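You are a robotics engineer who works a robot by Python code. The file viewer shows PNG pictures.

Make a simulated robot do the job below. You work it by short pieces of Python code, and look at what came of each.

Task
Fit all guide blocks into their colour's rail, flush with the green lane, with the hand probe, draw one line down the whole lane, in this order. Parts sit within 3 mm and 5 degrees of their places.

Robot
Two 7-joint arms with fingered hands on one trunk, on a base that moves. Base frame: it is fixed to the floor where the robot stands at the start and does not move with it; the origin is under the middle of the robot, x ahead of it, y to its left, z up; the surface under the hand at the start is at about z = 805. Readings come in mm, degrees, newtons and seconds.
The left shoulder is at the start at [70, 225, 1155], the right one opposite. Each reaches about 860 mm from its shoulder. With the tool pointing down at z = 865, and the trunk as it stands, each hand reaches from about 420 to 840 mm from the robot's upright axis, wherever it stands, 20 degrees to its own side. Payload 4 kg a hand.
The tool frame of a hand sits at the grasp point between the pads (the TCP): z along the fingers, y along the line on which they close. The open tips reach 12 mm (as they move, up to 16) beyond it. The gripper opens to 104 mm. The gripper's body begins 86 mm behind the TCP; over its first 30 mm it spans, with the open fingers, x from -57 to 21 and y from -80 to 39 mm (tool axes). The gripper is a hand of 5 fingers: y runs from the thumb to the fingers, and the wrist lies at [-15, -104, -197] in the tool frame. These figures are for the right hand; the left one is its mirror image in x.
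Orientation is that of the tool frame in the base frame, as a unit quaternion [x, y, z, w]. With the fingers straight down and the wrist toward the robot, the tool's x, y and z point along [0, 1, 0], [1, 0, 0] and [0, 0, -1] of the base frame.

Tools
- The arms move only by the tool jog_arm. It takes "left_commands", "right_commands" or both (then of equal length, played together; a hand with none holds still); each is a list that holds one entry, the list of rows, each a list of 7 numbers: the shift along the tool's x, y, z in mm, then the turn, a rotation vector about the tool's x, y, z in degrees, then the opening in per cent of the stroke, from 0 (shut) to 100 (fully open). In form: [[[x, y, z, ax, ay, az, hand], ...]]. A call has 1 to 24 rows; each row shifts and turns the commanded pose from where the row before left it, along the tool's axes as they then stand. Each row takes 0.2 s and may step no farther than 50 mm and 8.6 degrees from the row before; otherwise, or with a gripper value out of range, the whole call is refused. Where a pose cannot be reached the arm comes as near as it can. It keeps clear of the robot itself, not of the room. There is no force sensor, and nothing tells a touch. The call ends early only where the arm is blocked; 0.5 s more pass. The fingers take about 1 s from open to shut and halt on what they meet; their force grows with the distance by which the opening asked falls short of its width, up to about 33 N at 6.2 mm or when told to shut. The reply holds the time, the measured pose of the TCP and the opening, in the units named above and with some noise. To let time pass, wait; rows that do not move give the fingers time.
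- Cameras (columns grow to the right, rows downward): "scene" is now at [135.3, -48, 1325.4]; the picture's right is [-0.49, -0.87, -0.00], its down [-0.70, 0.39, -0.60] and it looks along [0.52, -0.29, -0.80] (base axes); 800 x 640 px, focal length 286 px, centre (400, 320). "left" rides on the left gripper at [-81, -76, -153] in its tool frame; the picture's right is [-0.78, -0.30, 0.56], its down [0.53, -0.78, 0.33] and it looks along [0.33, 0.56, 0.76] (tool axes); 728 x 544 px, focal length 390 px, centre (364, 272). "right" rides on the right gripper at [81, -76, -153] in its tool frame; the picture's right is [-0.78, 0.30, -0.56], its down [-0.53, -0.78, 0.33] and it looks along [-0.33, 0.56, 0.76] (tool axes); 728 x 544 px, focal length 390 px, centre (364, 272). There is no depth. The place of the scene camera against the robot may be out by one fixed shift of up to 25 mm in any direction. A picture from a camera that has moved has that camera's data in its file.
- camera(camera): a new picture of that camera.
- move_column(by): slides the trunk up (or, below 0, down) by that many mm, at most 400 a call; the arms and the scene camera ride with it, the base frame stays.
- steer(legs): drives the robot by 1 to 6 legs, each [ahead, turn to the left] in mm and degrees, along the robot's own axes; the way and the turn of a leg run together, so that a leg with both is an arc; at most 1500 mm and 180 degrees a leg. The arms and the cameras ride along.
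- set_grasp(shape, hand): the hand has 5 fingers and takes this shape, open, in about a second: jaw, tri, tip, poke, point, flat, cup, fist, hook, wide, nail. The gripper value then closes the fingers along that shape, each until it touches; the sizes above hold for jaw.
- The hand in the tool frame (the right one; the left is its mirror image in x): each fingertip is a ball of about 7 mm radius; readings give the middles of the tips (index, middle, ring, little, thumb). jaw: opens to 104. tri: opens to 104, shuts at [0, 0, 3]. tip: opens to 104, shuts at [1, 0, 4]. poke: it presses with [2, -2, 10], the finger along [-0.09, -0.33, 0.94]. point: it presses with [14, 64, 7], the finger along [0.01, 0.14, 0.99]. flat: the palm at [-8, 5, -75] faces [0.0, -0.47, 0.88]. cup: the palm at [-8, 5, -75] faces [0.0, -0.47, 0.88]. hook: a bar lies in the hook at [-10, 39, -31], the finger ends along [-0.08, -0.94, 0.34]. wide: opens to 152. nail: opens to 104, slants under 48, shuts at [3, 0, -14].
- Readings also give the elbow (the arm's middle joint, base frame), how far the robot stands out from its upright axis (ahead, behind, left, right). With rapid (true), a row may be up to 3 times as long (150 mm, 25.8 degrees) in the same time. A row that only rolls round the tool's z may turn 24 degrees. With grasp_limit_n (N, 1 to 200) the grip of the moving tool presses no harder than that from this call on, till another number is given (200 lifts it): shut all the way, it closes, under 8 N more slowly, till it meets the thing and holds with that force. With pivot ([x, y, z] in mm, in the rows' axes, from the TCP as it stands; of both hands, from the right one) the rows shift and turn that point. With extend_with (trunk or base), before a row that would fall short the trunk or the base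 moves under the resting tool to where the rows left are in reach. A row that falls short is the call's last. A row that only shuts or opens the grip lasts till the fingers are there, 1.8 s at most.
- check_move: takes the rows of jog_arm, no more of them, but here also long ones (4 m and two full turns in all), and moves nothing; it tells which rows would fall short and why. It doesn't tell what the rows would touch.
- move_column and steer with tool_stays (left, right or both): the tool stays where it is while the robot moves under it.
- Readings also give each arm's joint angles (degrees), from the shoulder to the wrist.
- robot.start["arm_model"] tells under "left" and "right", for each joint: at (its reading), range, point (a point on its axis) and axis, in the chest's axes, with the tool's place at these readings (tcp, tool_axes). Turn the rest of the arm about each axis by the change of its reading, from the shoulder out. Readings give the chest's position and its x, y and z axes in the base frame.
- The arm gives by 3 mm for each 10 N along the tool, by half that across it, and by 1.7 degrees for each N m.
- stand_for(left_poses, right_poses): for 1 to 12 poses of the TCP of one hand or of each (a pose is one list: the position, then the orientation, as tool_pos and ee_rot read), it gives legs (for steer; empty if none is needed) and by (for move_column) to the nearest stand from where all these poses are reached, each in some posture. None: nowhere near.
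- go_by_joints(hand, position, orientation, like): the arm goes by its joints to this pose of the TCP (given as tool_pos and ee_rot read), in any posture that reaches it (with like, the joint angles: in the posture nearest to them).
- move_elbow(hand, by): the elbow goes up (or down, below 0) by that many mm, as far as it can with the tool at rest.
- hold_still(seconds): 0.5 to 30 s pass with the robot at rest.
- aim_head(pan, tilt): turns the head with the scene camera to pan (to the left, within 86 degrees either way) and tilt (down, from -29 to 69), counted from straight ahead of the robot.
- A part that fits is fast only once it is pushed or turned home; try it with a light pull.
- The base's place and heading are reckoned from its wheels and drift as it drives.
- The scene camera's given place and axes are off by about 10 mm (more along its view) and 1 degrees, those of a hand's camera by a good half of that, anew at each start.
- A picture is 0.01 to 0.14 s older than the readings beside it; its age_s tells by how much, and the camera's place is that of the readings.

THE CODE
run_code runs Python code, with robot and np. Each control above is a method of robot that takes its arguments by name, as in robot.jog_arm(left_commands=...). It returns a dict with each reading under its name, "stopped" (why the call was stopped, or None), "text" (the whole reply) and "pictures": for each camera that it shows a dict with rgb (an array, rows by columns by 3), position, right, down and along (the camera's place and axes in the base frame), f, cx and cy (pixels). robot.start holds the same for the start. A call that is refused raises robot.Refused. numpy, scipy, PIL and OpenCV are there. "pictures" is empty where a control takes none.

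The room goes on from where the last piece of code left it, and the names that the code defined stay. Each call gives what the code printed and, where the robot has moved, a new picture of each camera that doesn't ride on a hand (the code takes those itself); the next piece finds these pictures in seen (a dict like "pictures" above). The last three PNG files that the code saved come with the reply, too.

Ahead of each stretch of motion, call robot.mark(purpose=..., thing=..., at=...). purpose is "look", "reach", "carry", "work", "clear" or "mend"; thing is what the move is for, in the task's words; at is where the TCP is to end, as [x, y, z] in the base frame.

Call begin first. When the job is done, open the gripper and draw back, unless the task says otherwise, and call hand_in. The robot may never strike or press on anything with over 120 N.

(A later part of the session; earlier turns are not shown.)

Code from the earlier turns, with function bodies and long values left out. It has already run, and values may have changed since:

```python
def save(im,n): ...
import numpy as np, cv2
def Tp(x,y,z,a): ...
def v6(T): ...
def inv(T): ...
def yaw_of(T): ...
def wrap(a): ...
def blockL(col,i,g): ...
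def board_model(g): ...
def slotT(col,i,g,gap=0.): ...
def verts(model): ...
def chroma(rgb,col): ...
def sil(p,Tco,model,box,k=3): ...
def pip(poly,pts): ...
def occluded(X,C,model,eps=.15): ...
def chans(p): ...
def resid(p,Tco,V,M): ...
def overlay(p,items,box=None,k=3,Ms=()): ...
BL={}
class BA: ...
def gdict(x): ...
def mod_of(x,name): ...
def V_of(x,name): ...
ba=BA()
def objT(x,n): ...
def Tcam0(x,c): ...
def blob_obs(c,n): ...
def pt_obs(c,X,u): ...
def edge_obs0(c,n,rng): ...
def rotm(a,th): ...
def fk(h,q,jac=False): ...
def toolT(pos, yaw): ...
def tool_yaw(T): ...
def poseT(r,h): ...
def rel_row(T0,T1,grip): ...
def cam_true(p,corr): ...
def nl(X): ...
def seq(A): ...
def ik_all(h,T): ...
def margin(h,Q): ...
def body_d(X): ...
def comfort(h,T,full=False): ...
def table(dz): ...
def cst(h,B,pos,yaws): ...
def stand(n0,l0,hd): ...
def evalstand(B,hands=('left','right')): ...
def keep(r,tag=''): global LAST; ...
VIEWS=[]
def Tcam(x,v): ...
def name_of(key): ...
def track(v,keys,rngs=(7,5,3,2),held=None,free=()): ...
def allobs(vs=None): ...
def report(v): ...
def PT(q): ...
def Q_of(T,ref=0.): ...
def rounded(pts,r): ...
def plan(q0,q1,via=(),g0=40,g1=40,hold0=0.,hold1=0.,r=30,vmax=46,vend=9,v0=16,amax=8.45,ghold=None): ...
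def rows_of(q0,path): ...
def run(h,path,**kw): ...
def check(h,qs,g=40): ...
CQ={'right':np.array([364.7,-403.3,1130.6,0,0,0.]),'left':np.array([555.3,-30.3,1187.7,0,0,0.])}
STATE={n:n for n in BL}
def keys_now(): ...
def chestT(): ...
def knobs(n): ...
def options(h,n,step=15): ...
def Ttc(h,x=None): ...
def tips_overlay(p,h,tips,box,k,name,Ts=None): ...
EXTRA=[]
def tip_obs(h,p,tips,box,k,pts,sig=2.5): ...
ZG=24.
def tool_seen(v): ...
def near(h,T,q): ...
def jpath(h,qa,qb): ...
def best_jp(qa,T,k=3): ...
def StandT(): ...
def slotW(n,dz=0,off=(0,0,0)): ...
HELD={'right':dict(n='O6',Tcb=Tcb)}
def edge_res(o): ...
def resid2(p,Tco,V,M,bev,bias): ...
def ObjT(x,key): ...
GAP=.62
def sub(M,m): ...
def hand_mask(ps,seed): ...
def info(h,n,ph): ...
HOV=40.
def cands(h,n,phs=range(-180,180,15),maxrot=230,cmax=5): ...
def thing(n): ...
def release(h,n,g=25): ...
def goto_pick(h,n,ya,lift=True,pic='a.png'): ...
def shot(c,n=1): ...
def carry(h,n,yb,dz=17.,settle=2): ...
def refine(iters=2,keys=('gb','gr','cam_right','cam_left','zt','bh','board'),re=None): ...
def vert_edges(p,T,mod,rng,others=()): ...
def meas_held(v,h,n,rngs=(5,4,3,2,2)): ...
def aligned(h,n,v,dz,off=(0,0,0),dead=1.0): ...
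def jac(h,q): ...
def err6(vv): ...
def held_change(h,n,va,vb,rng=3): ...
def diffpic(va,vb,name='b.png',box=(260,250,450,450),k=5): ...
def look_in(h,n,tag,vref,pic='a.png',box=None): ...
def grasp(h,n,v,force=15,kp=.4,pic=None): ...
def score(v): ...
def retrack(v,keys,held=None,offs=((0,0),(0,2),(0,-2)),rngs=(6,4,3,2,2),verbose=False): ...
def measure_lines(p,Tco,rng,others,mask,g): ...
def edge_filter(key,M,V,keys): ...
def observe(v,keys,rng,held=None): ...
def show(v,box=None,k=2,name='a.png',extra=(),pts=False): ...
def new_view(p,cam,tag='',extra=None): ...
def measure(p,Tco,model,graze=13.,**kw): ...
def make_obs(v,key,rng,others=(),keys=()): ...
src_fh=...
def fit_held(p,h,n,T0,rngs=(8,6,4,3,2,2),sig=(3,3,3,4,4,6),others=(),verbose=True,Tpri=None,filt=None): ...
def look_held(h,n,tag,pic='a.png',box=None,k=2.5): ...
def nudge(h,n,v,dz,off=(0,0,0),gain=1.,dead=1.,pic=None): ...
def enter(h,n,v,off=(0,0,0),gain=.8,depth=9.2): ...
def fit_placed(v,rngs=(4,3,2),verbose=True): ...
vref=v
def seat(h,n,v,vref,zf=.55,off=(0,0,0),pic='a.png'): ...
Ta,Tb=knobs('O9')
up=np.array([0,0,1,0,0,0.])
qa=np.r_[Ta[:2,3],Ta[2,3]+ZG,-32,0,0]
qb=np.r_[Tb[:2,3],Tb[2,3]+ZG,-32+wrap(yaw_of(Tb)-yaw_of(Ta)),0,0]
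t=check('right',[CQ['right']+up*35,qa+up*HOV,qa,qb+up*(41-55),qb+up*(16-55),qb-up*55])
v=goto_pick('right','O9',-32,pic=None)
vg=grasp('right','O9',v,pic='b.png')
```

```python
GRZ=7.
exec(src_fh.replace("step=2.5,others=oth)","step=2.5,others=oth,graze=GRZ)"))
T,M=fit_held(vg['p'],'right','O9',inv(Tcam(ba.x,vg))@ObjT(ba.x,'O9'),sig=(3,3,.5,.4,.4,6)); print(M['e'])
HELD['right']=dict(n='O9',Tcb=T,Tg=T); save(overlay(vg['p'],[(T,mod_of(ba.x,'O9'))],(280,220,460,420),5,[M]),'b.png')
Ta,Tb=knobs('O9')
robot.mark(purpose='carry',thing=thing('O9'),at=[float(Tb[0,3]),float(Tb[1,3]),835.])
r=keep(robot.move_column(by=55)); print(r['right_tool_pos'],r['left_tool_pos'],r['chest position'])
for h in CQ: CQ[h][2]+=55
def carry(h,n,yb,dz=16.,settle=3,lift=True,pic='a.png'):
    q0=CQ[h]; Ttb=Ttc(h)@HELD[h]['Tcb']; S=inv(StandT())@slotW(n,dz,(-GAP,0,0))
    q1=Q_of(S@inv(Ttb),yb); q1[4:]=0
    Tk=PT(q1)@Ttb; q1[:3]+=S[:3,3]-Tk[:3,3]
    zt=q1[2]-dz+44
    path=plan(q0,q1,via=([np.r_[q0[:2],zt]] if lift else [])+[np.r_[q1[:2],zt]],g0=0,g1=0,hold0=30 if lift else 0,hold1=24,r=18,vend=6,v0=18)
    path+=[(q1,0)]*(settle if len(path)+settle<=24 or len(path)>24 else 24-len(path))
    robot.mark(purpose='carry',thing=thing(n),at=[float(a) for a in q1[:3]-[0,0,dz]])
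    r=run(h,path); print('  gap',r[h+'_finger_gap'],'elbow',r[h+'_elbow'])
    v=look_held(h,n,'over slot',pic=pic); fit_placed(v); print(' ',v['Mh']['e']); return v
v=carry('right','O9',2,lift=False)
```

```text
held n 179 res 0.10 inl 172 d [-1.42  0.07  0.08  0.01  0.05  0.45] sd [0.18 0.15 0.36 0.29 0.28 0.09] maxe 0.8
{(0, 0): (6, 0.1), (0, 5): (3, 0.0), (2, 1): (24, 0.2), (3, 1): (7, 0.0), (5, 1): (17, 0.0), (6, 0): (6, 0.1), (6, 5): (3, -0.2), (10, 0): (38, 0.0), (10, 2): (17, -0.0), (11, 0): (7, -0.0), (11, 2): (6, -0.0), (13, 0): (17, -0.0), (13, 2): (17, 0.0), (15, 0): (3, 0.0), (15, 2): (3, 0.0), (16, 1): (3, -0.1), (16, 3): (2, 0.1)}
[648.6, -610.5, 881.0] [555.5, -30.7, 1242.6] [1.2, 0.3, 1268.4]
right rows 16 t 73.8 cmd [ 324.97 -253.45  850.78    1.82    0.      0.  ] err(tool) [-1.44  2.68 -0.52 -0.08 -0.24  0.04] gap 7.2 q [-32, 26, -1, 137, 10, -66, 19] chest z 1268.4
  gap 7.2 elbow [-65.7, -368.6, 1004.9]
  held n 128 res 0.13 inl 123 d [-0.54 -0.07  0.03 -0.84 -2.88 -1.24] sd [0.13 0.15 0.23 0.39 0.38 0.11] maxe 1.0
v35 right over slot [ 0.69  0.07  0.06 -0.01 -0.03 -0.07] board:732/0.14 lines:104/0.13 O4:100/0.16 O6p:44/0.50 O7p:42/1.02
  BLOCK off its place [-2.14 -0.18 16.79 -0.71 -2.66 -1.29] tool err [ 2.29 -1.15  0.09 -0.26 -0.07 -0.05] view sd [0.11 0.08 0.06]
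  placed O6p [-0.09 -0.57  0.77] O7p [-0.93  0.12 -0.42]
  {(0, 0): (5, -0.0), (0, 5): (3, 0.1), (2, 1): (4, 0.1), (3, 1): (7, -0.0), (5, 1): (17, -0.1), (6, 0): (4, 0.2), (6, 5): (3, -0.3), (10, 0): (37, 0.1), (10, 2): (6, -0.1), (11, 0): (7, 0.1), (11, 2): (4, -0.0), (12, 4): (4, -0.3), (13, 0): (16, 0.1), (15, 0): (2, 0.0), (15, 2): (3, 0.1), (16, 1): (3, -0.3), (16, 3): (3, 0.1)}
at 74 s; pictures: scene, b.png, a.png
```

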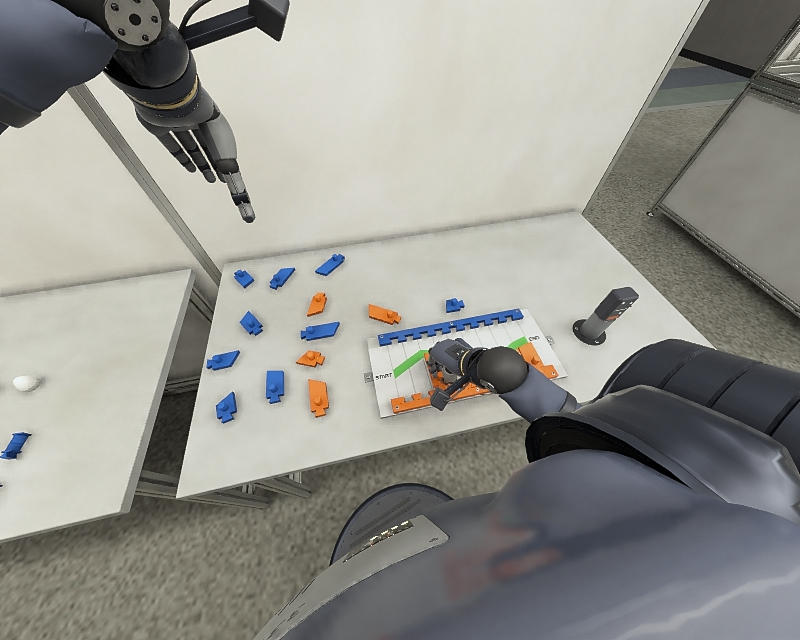

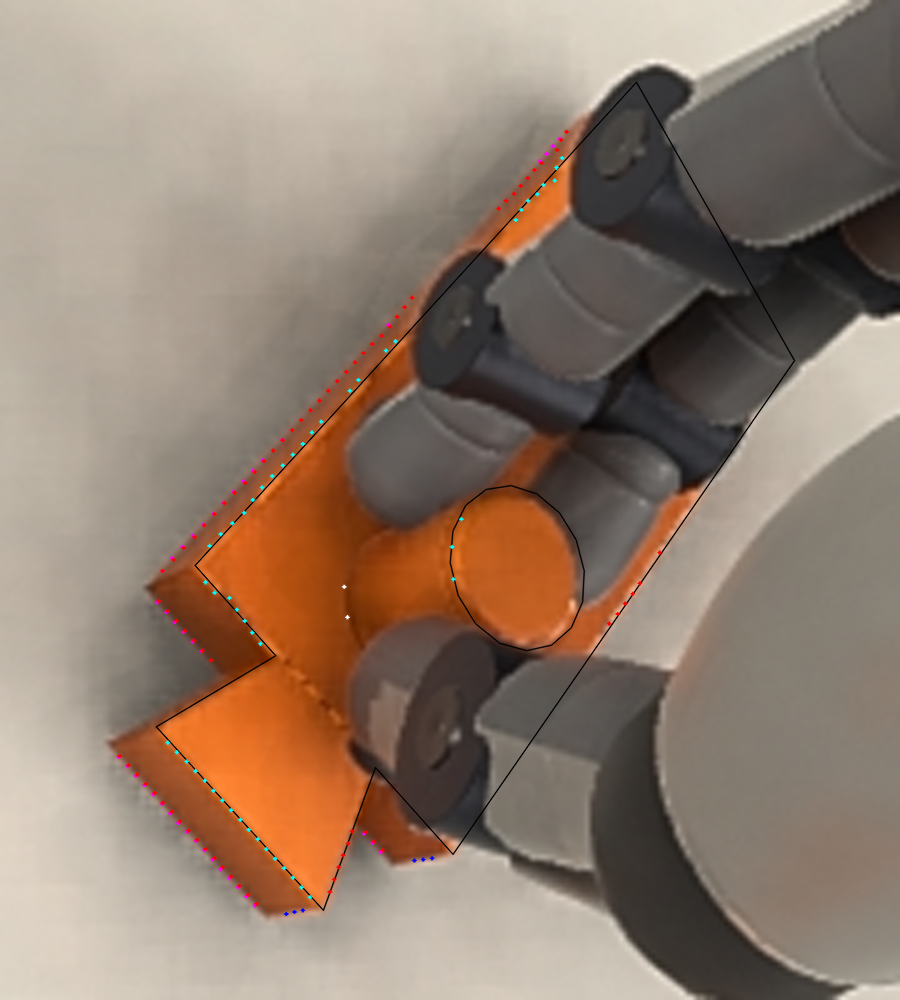

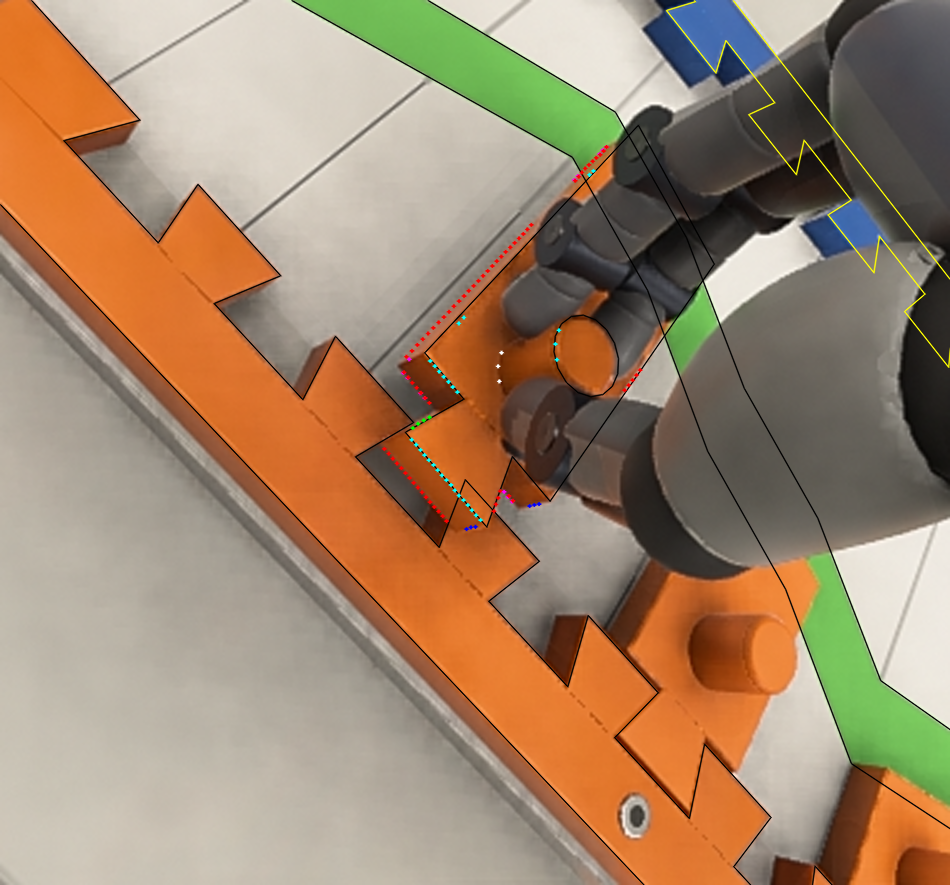

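```python
def meas_held(v,h,n,rngs=(5,4,3,2,2)):
    oth=[(inv(Tcam(ba.x,v))@ObjT(ba.x,k),mod_of(ba.x,name_of(k))) for k in keys_now() if k=='board' or (k.endswith('p') and k[0]==n[0] and abs(BL[k[:2]]['i']-BL[n]['i'])==1)]
    T,M=fit_held(v['p'],h,n,HELD[h]['Tcb'],rngs=rngs,sig=(2,2,.3,1.5,2,6),Tpri=HELD[h]['Tg']@Tp(0,0,-.1,0),others=oth)
    HELD[h]['Tcb']=T; v['Tcb']=T; v['Mh']=M; v['hn']=n; return T
def nudge(h,n,v,dz=13.2,off=(0,0,0),decay=.45,dead=.5,pic=None):
    q0=CQ[h]; q1=aligned(h,n,v,dz,off,dead); q1[:2]+=decay*err6(v)[:2]; print('  nudge',q1-q0)
    run(h,[(q1+[0,0,min(1,max(0,(q0[2]-q1[2])/3)),0,0,0],0),(q1,0)])
    return look_held(h,n,'at slot',pic=pic)
meas_held(v,'right','O9'); print(v6(inv(slotW('O9',0,(-GAP,0,0)))@Tcam(ba.x,v)@v['Tcb']))
v=nudge('right','O9',v,pic='a.png')
```

```text
held n 128 res 0.10 inl 123 d [-0.55 -0.09  0.05 -0.83 -3.22 -1.29] sd [0.14 0.16 0.27 0.41 0.4  0.12] maxe 1.0
[-2.04 -0.2  16.9  -0.69 -3.   -1.34]
  nudge [-1.85  0.56 -3.13  1.32 -2.31 -0.99]
right rows 2 t 74.4 cmd [ 323.12 -252.89  847.65    3.14   -2.31   -0.99] err(tool) [-1.84  1.68 -2.26  0.24 -0.2   0.13] gap 7.2 q [-34, 26, -1, 137, 8, -62, 18] chest z 1270.2
  held n 136 res 0.09 inl 131 d [-0.54 -0.02  0.05 -0.9  -3.24 -1.25] sd [0.14 0.16 0.27 0.4  0.4  0.11] maxe 1.0
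v36 right at slot [ 0.78 -0.1   0.24 -0.03  0.05 -0.02] board:709/0.11 lines:104/0.16 O4:95/0.20 O6p:40/0.47 O7p:43/0.19
  BLOCK off its place [ 0.01 -0.55 15.04 -0.64 -0.85  0.08] tool err [ 1.57 -0.12  1.88 -0.11  0.23 -0.01] view sd [0.11 0.08 0.07]
at 74 s; pictures: scene, a.png
```

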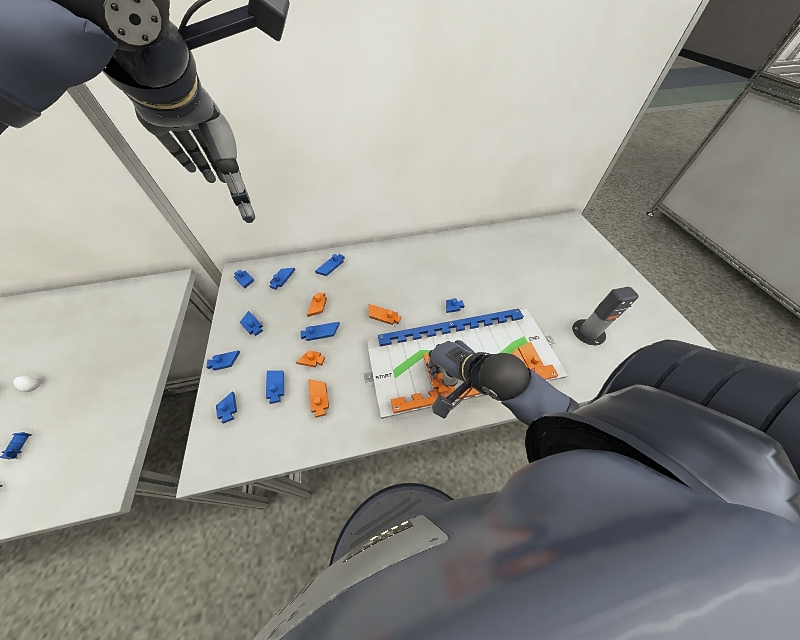

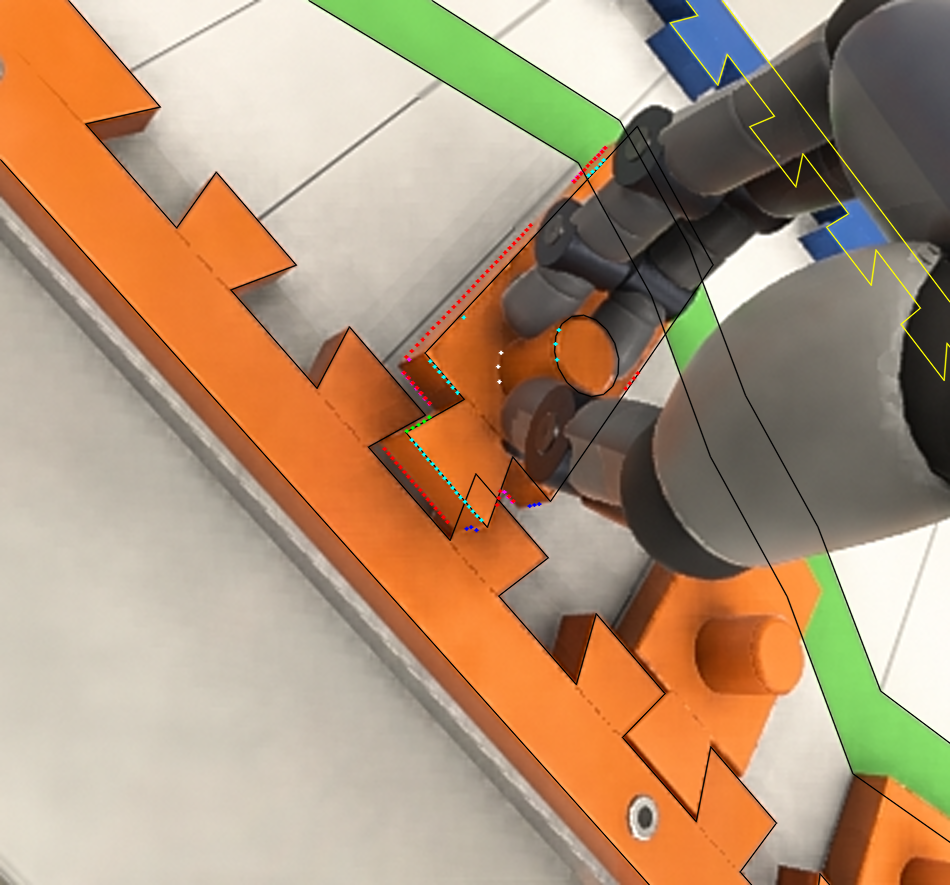

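```python
def entered(v):
    e=v6(v['e']); d=v['d']
    return e[2]<10.3 and abs(d[2])<.45 and np.abs(d[3:5]).max()<1.0
vref=v; v=enter('right','O9',v,gain=.9)
if entered(v): v=seat('right','O9',v,vref)
```

```text
enter [-0.13 -0.49 -2.72 -0.08  0.    0.  ]
right rows 3 t 75.4 cmd [ 322.99 -253.38  841.73    3.06   -2.31   -0.99] err(tool) [-1.06  2.21 -1.27  0.23 -0.2   0.05] gap 7.2 q [-34, 26, -2, 136, 8, -61, 18] chest z 1270.3
  tips [[9.6, 10.6, 3.9], [-8.6, 10.1, 3.6], [0.1, -11.1, 2.1]]
  v37 in-hand change [-0.23  0.15 -0.05 -0.26  0.67  0.27] 
  BLOCK off its place [-0.11  0.39  7.79 -0.86 -0.2   0.33] tool err [ 1.16 -0.3   0.79]
right rows 2 t 76.1 cmd [ 322.97 -253.19  834.49    2.83   -2.31   -0.99] err(tool) [-0.42  1.96 -1.33  0.15  0.04  0.23] gap 7.1 q [-34, 25, -2, 135, 6, -60, 18] chest z 1270.3
  v38 in-hand change [-0.49 -0.02  0.4   0.2   1.45  0.71] 
  BLOCK off its place [ 0.01 -0.73  1.1  -0.42  0.64  0.23] tool err [0.83 0.77 1.1 ]
at 76 s; pictures: scene, a.png
```

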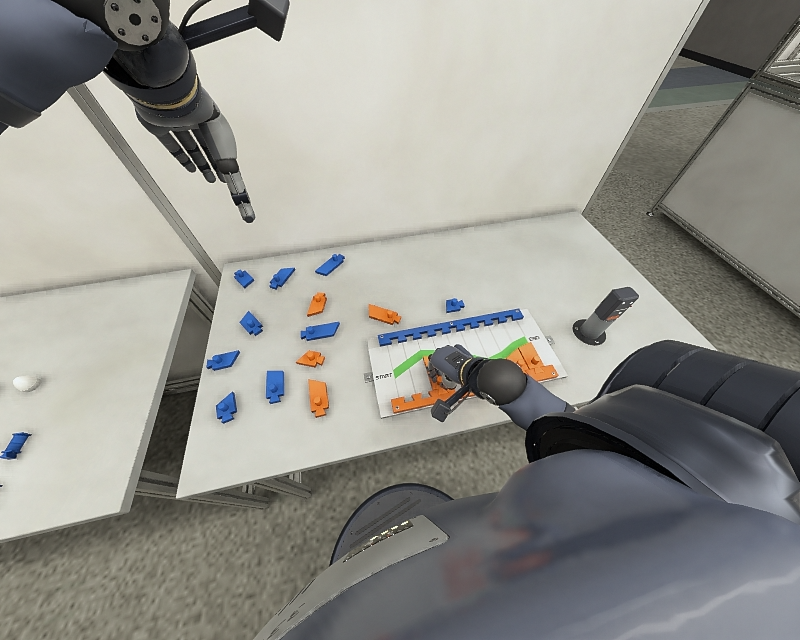

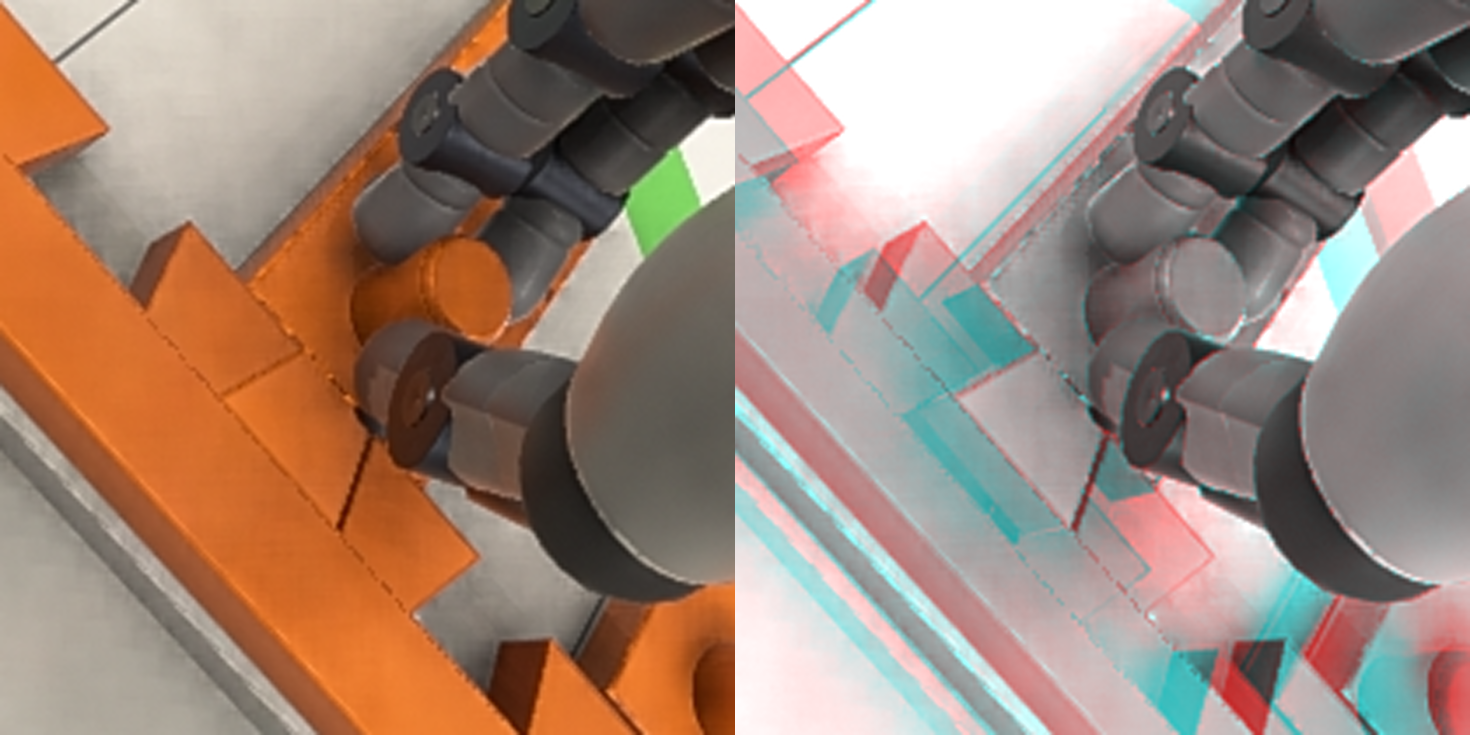

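```python
ba.solve(obs=allobs()+EXTRA,iters=2)
for n in ['O4','O2','O1','O3','B9','B6']: print(n,BL[n]['i'],cands('right',n,maxrot=185,cmax=2.5))
```

```text
O4 1 [(-180, 39, -17, 93, 0.6, 0.26), (-165, 54, -2, 108, 0.5, 0.25), (-150, 69, 13, 123, 0.5, 0.29), (-135, 84, 28, 138, 0.5, 0.57), (-120, 99, 43, 153, 0.2, 0.59), (-105, 114, 58, 168, 1.1, 0.38), (120, -21, -77, 80, 0.8, 0.31), (135, -6, -62, 65, 1.0, 0.29), (150, 9, -47, 63, 1.3, 0.28), (165, 24, -32, 78, 0.9, 0.25)]
O2 5 [(-180, 49, -17, 112, 0.7, 0.29), (-165, 64, -2, 127, 0.3, 0.28), (-150, 79, 13, 142, 0.1, 0.4), (-135, 94, 28, 157, 0.0, 0.43), (-120, 109, 43, 172, 0.0, 0.44), (-105, 124, 58, 187, 1.0, 0.29), (90, -41, -107, 110, 0.5, 0.33), (105, -26, -92, 95, 0.7, 0.38), (120, -11, -77, 80, 1.0, 0.41), (135, 4, -62, 67, 0.6, 0.39), (150, 19, -47, 82, 0.6, 0.37), (165, 34, -32, 97, 0.5, 0.31)]
O1 3 [(-180, -14, -17, 20, 0.7, 0.27), (-165, 1, -2, 5, 0.5, 0.29), (-150, 16, 13, 16, 0.4, 0.31), (-135, 31, 28, 31, 0.2, 0.53), (-120, 46, 43, 46, 0.1, 0.34), (-105, 61, 58, 61, 0.0, 0.35), (-90, 76, 73, 76, 0.0, 0.34), (-75, 91, 88, 91, 0.0, 0.27), (-60, 106, 103, 106, 0.0, 0.27), (-45, 121, 118, 121, 0.0, 0.27), (-30, 136, 133, 136, 0.0, 0.25), (-15, 151, 148, 151, 0.0, 0.26), (0, 166, 163, 166, 0.0, 0.26), (15, 181, 178, 181, 0.1, 0.25), (30, 196, 193, 196, 0.3, 0.28), (45, 211, 208, 211, 0.8, 0.23), (60, 226, 223, 226, 1.1, 0.25), (75, 241, 238, 241, 1.4, 0.26), (120, -74, -77, 80, 2.0, 0.42), (135, -59, -62, 65, 2.2, 0.36), (150, -44, -47, 50, 1.4, 0.32), (165, -29, -32, 35, 0.8, 0.28)]
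O3 0 []
B9 2 [(-180, 72, 163, 160, 0.0, 0.29), (-165, 87, 178, 175, 0.1, 0.27), (-150, 102, 193, 190, 1.3, 0.36), (-60, -168, -77, 263, 1.7, 0.39), (-45, -153, -62, 248, 0.4, 0.36), (-30, -138, -47, 233, 0.1, 0.36), (-15, -123, -32, 218, 0.0, 0.31), (0, -108, -17, 203, 0.0, 0.3), (15, -93, -2, 188, 0.0, 0.31), (30, -78, 13, 173, 0.0, 0.41), (45, -63, 28, 158, 0.0, 0.32), (60, -48, 43, 143, 0.0, 0.37), (75, -33, 58, 128, 0.0, 0.28), (90, -18, 73, 113, 0.0, 0.3), (105, -3, 88, 98, 0.0, 0.36), (120, 12, 103, 100, 0.0, 0.39), (135, 27, 118, 115, 0.0, 0.38), (150, 42, 133, 130, 0.0, 0.38), (165, 57, 148, 145, 0.0, 0.31)]
B6 5 [(-105, -32, -122, 125, 0.1, 0.38), (-90, -17, -107, 110, 0.1, 0.36), (-75, -2, -92, 95, 0.1, 0.24), (-60, 13, -77, 100, 0.0, 0.25), (-45, 28, -62, 115, 0.0, 0.26), (-30, 43, -47, 130, 0.0, 0.28), (-15, 58, -32, 145, 0.0, 0.24), (0, 73, -17, 160, 0.0, 0.25), (15, 88, -2, 175, 1.7, 0.23)]
at 76 s; pictures: scene
```

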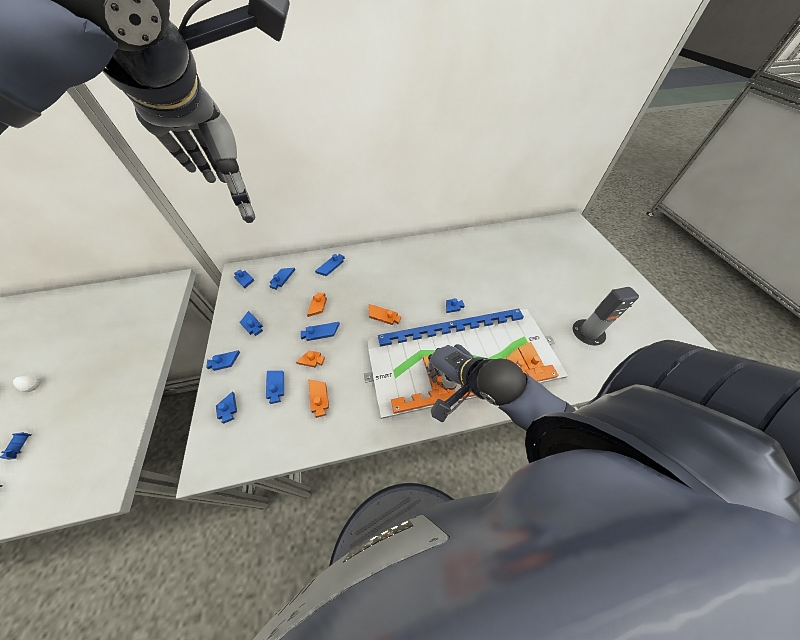

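```python
def best_off(n,verbose=True):
    b=BL[n]; g=gdict(ba.x); La,Lb=blockL(b['col'],b['i'],dict(g,D=75.)); nb=[]
    for k in keys_now():
        if k.endswith('p') and k[0]==n[0] and abs(BL[k[:2]]['i']-b['i'])==1:
            side=1 if (BL[k[:2]]['i']<b['i'])==(n[0]=='B') else -1; nb.append((side,La if side>0 else Lb,ba.x[k]))
    best=None
    for y in np.arange(-.5,.51,.05):
        for th in np.arange(-1,1.01,.05):
            t=np.radians(th); m=[.58-abs(y),.58-abs(y+14*t)]
            for side,L,p in nb:
                for x in (0,-L): m.append((40-g['w']+side*((p[1]+x*np.radians(p[2]))-(y+x*t)))/np.hypot(1,x/90))
            m=np.array(m); c=np.exp(-m/.2).sum()+.05*th**2+.05*y*y
            if best is None or c<best[0]: best=(c,y,th,m.min())
    if verbose: print('  aim y %.2f turn %.2f least margin %.2f'%best[1:],[(s,p) for s,L,p in nb])
    return (0,best[1],best[2])
def release(h,n,g=25):
    e=v6(VIEWS[-1]['e']) if VIEWS[-1].get('e') is not None else np.zeros(6)
    robot.mark(purpose='clear',thing=thing(n),at=[float(a) for a in CQ[h][:3]])
    r=run(h,[(CQ[h].copy(),g)]); STATE[n]=n+'p'; HELD.pop(h,None)
    ba.add(n+'p',[-GAP+np.clip(e[0],-1,.4)*.7,np.clip(e[1],-.6,.6)*.7,np.clip(e[5],-1.5,1.5)*.7],np.array([.5,.45,.8]))
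release('right','O9')
v=goto_pick('right','O1',1,pic=None)
vg=grasp('right','O1',v)
v=carry('right','O1',-2)
off=best_off('O1')
```

```text
right rows 1 t 77.6 cmd [ 322.97 -253.19  834.49    2.83   -2.31   -0.99] err(tool) [-0.2   1.48 -1.45  0.15  0.04  0.23] gap 26.2 q [-34, 25, -2, 135, 6, -60, 18] chest z 1270.3
right rows 8 t 79.9 cmd [422.72  11.06 865.62   1.     0.     0.  ] err(tool) [-0.3   2.27 -3.48  0.08 -0.08  0.35] gap 37.8 q [11, 4, -48, 112, -17, -91, 45] chest z 1270.3
v39 right hover O1 [ 0.28  0.58 -0.04  0.03  0.05 -0.09] board:57/0.17 lines:33/0.16 O1:89/0.19 O2:50/0.14 O3:54/0.34 B2:63/0.20 B3:61/0.14 B4:51/0.13 B5:51/0.17 B6:43/0.22 B7:138/0.18 B8:106/0.21
  tool seen - cmd [ 1.03  0.54  2.66 -0.16  0.05  0.04]
right rows 4 t 82.1 cmd [422.08  10.43 824.55   1.     0.     0.  ] err(tool) [-0.35  1.01 -2.65  0.08 -0.08  0.35] gap 9.2 q [9, 6, -50, 107, -17, -84, 48] chest z 1269.9
  tips [[8.8, 9.7, 4.0], [-9.0, 10.4, 3.2], [0.7, -12.8, 3.7]]
v40 right grasp O1 [ 0.11  0.86 -0.35 -0.05  0.04 -0.01] board:21/0.12 O2:64/0.29 O3:56/0.36 B2:61/0.27 B3:66/0.23 B4:21/0.36 B6:58/0.20 B7:102/0.17 B8:115/0.24
  held n 245 res 0.09 inl 235 d [-0.5   0.16 -0.01 -0.13 -0.16  1.42] sd [0.09 0.1  0.18 0.28 0.23 0.08] maxe 0.9
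  knob foot in tool [ 0.21  1.04 24.53] sz 0.19 tool err [-0.01  0.16  1.59]
right rows 13 t 85.0 cmd [ 313.69 -292.57  851.21   -3.33    0.      0.  ] err(tool) [-0.4   0.54  1.01  0.16 -0.    0.07] gap 7.1 q [-36, 57, -10, 137, 4, -58, 58] chest z 1270.3
  gap 7.1 elbow [-20.9, -501.8, 1112.7]
  held n 155 res 0.17 inl 146 d [-0.99 -0.17 -0.14  1.31 -3.78  2.38] sd [0.13 0.15 0.27 0.48 0.23 0.13] maxe 0.9
v41 right over slot [ 0.37  0.05  0.41  0.03 -0.06  0.03] board:847/0.14 lines:80/0.35 O4:100/0.20 O5p:21/1.31 O6p:51/0.32 O8p:23/0.53 O9p:68/0.92
  BLOCK off its place [ 0.24  0.68 15.39  1.2  -3.98  2.26] tool err [ 0.14  0.21 -1.47  0.01  0.09 -0.12] view sd [0.13 0.08 0.05]
  placed O5p [ 0.01  0.21 -0.9 ] O6p [-0.15 -0.48  0.92] O8p [ 0.35 -0.55  0.16] O9p [ 0.15 -0.57  0.71]
  {(0, 5): (1, -0.0), (1, 0): (8, -0.1), (2, 1): (45, 0.1), (2, 5): (3, -0.0), (3, 1): (7, 0.3), (3, 5): (3, -0.2), (4, 1): (8, -0.1), (5, 1): (17, 0.2), (6, 0): (2, 0.1), (6, 5): (3, -0.3), (10, 0): (27, -0.0), (10, 2): (1, -0.0), (11, 0): (7, -0.2), (11, 2): (1, -0.0), (13, 0): (15, -0.0), (16, 1): (4, 0.2), (16, 3): (3, 0.1)}
  aim y -0.00 turn 0.00 least margin 0.58 [(1, array([-1.56,  0.09, -0.44])), (-1, array([-0.47, -0.57,  0.71]))]
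at 85 s; pictures: scene, a.png
```

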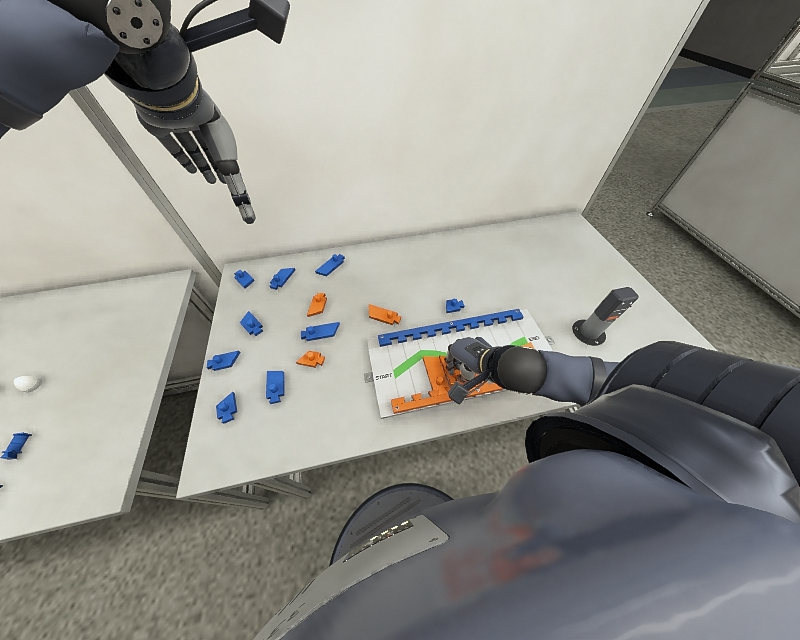

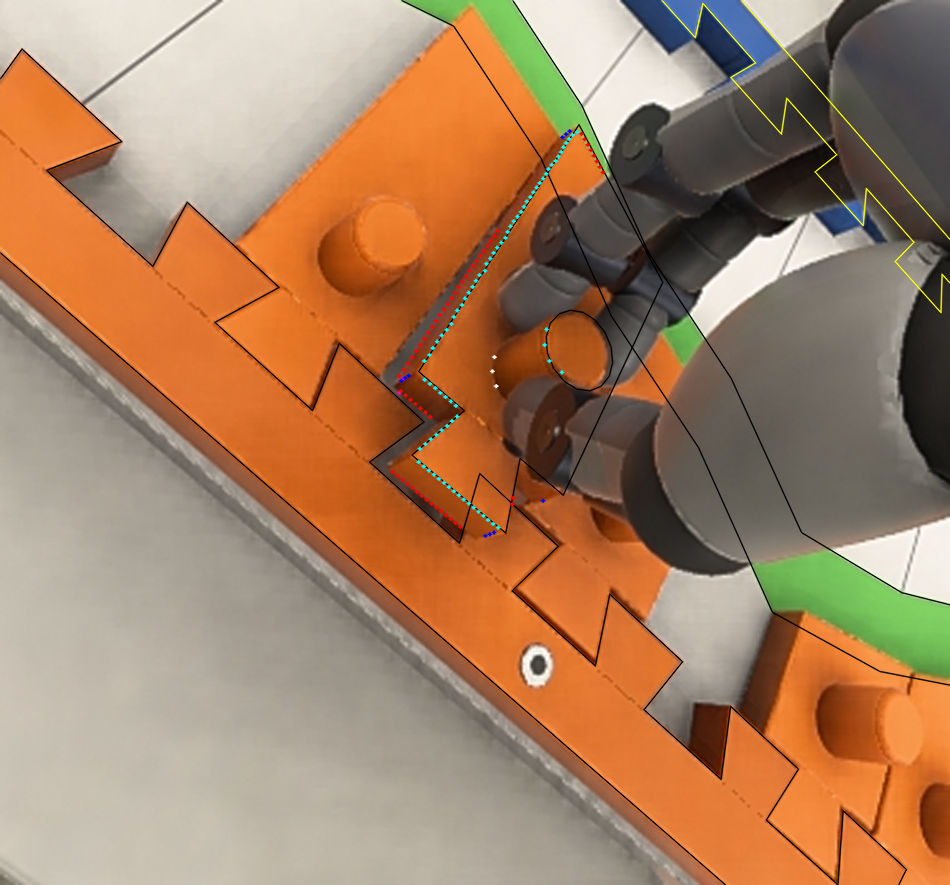

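```python
v=nudge('right','O1',v,13.5,off=off,dead=.3,pic='a.png')
```

```text
nudge [-1.26  0.23 -1.02 -2.26 -3.79  0.1 ]
right rows 2 t 85.8 cmd [ 312.42 -292.34  850.2    -5.59   -3.79    0.1 ] err(tool) [-0.51  0.64 -1.67 -0.18  0.    0.18] gap 7.1 q [-39, 53, -9, 137, -3, -56, 60] chest z 1270.3
  held n 184 res 0.12 inl 182 d [-0.67 -0.51 -0.08 -1.05 -4.64  1.79] sd [0.13 0.14 0.26 0.4  0.21 0.1 ] maxe 1.3
v42 right at slot [-0.29 -0.11 -0.44 -0.04  0.03 -0.04] board:860/0.13 lines:77/0.36 O4:102/0.16 O5p:26/0.22 O6p:51/0.28 O8p:22/0.42 O9p:83/0.24
  BLOCK off its place [ 0.03 -1.19 14.91 -2.12 -0.96 -0.47] tool err [ 0.51 -0.15 -0.28 -0.01 -0.07 -0.09] view sd [0.13 0.07 0.05]
at 86 s; pictures: scene, a.png
```

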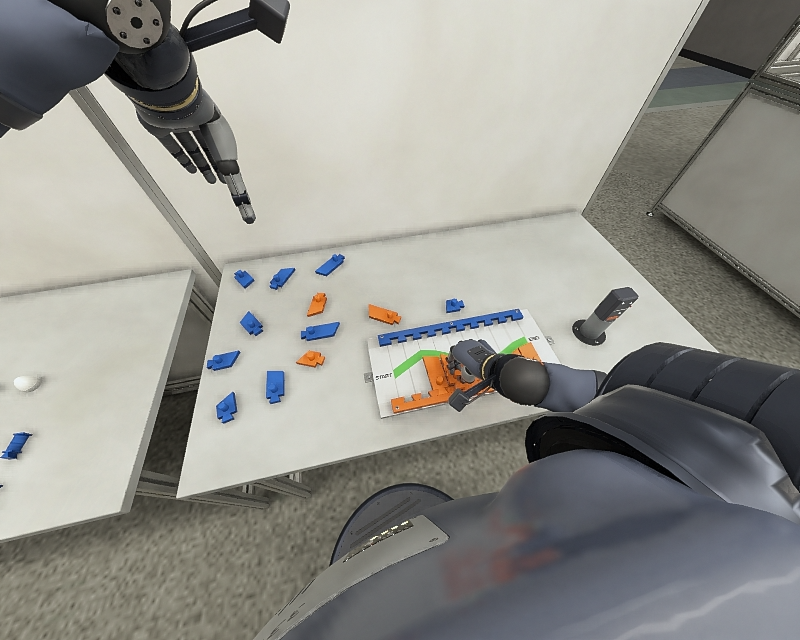

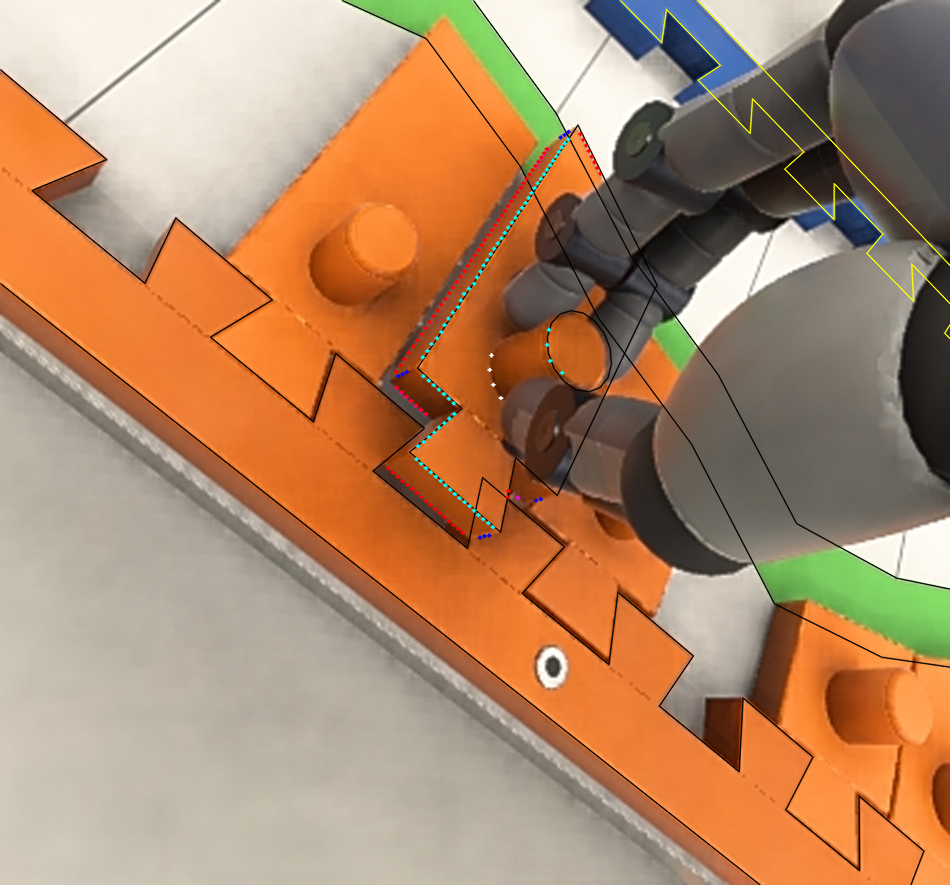

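```python
v=nudge('right','O1',v,13.2,off=off,dead=.3,decay=0)
e=v6(v['e'])
if np.abs(e[:2]).max()<1.1 and np.abs(e[3:5]).max()<1.3 and abs(e[5])<.6:
    vref=v; v=enter('right','O1',v,off=off,gain=.9)
```

```text
nudge [-0.32 -0.22 -1.53  0.54 -0.29 -1.91]
right rows 2 t 86.5 cmd [ 312.1  -292.57  848.66   -5.04   -4.08   -1.81] err(tool) [ 0.21  2.4  -1.58 -0.05  0.04 -0.01] gap 7.1 q [-38, 53, -10, 137, -5, -58, 59] chest z 1270.3
  held n 179 res 0.13 inl 169 d [-0.76 -0.5  -0.22 -0.93 -4.62  1.78] sd [0.13 0.14 0.27 0.42 0.21 0.1 ] maxe 1.3
v43 right at slot [ 0.13  0.46  0.27 -0.01  0.1   0.02] board:863/0.13 lines:80/0.34 O4:103/0.16 O5p:25/0.19 O6p:51/0.31 O8p:21/0.38 O9p:81/0.15
  BLOCK off its place [-0.14 -1.22 14.11 -0.29 -0.39  0.01] tool err [ 0.94  1.01  0.76  0.13  0.   -0.06] view sd [0.13 0.07 0.05]
at 87 s; pictures: scene
```

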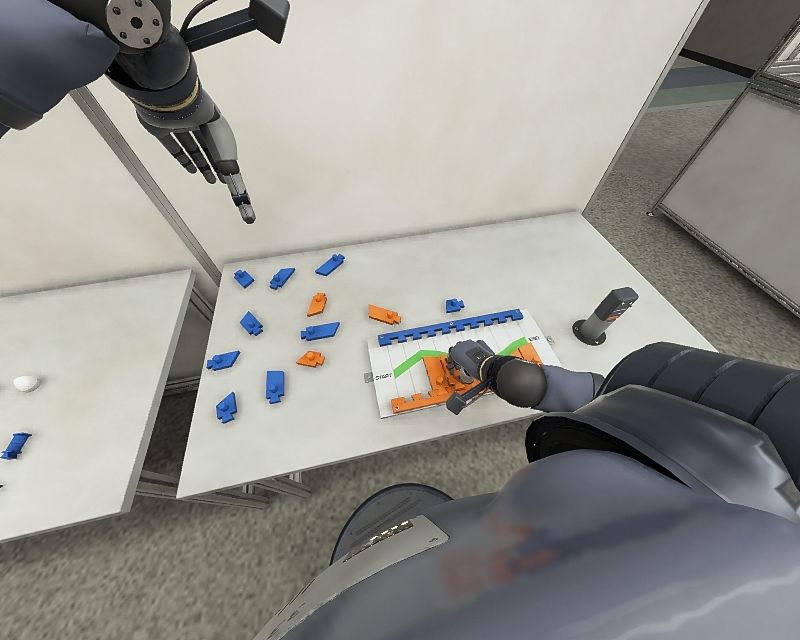

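```python
vref=v; v=enter('right','O1',v,off=off,gain=.72)
if entered(v): v=seat('right','O1',v,vref)
```

```text
enter [-0.35 -0.82 -1.74 -0.01  0.    0.  ]
right rows 3 t 87.4 cmd [ 311.75 -293.38  843.72   -5.05   -4.08   -1.81] err(tool) [ 0.04  1.   -0.81 -0.05  0.04 -0.02] gap 7.1 q [-38, 52, -10, 136, -5, -57, 59] chest z 1270.3
  tips [[8.7, 10.9, 4.2], [-8.9, 9.3, 3.7], [-0.3, -10.9, 2.8]]
  v44 in-hand change [-0.03  0.01 -0.07 -0.04 -0.06 -0.06] 
  BLOCK off its place [-0.46 -0.3   9.08 -0.36 -0.42 -0.03] tool err [1.3  0.83 0.74]
right rows 2 t 88.2 cmd [ 311.44 -293.47  835.19   -5.03   -4.08   -1.81] err(tool) [-0.38  1.31 -1.61 -0.05  0.04  0.  ] gap 7.1 q [-38, 51, -11, 135, -6, -56, 59] chest z 1270.3
  v45 in-hand change [-0.57  0.25  0.01  0.6   0.35  0.35] 
  BLOCK off its place [0.03 0.17 1.02 0.29 0.02 0.34] tool err [0.5  1.36 1.25]
at 88 s; pictures: scene, a.png
```

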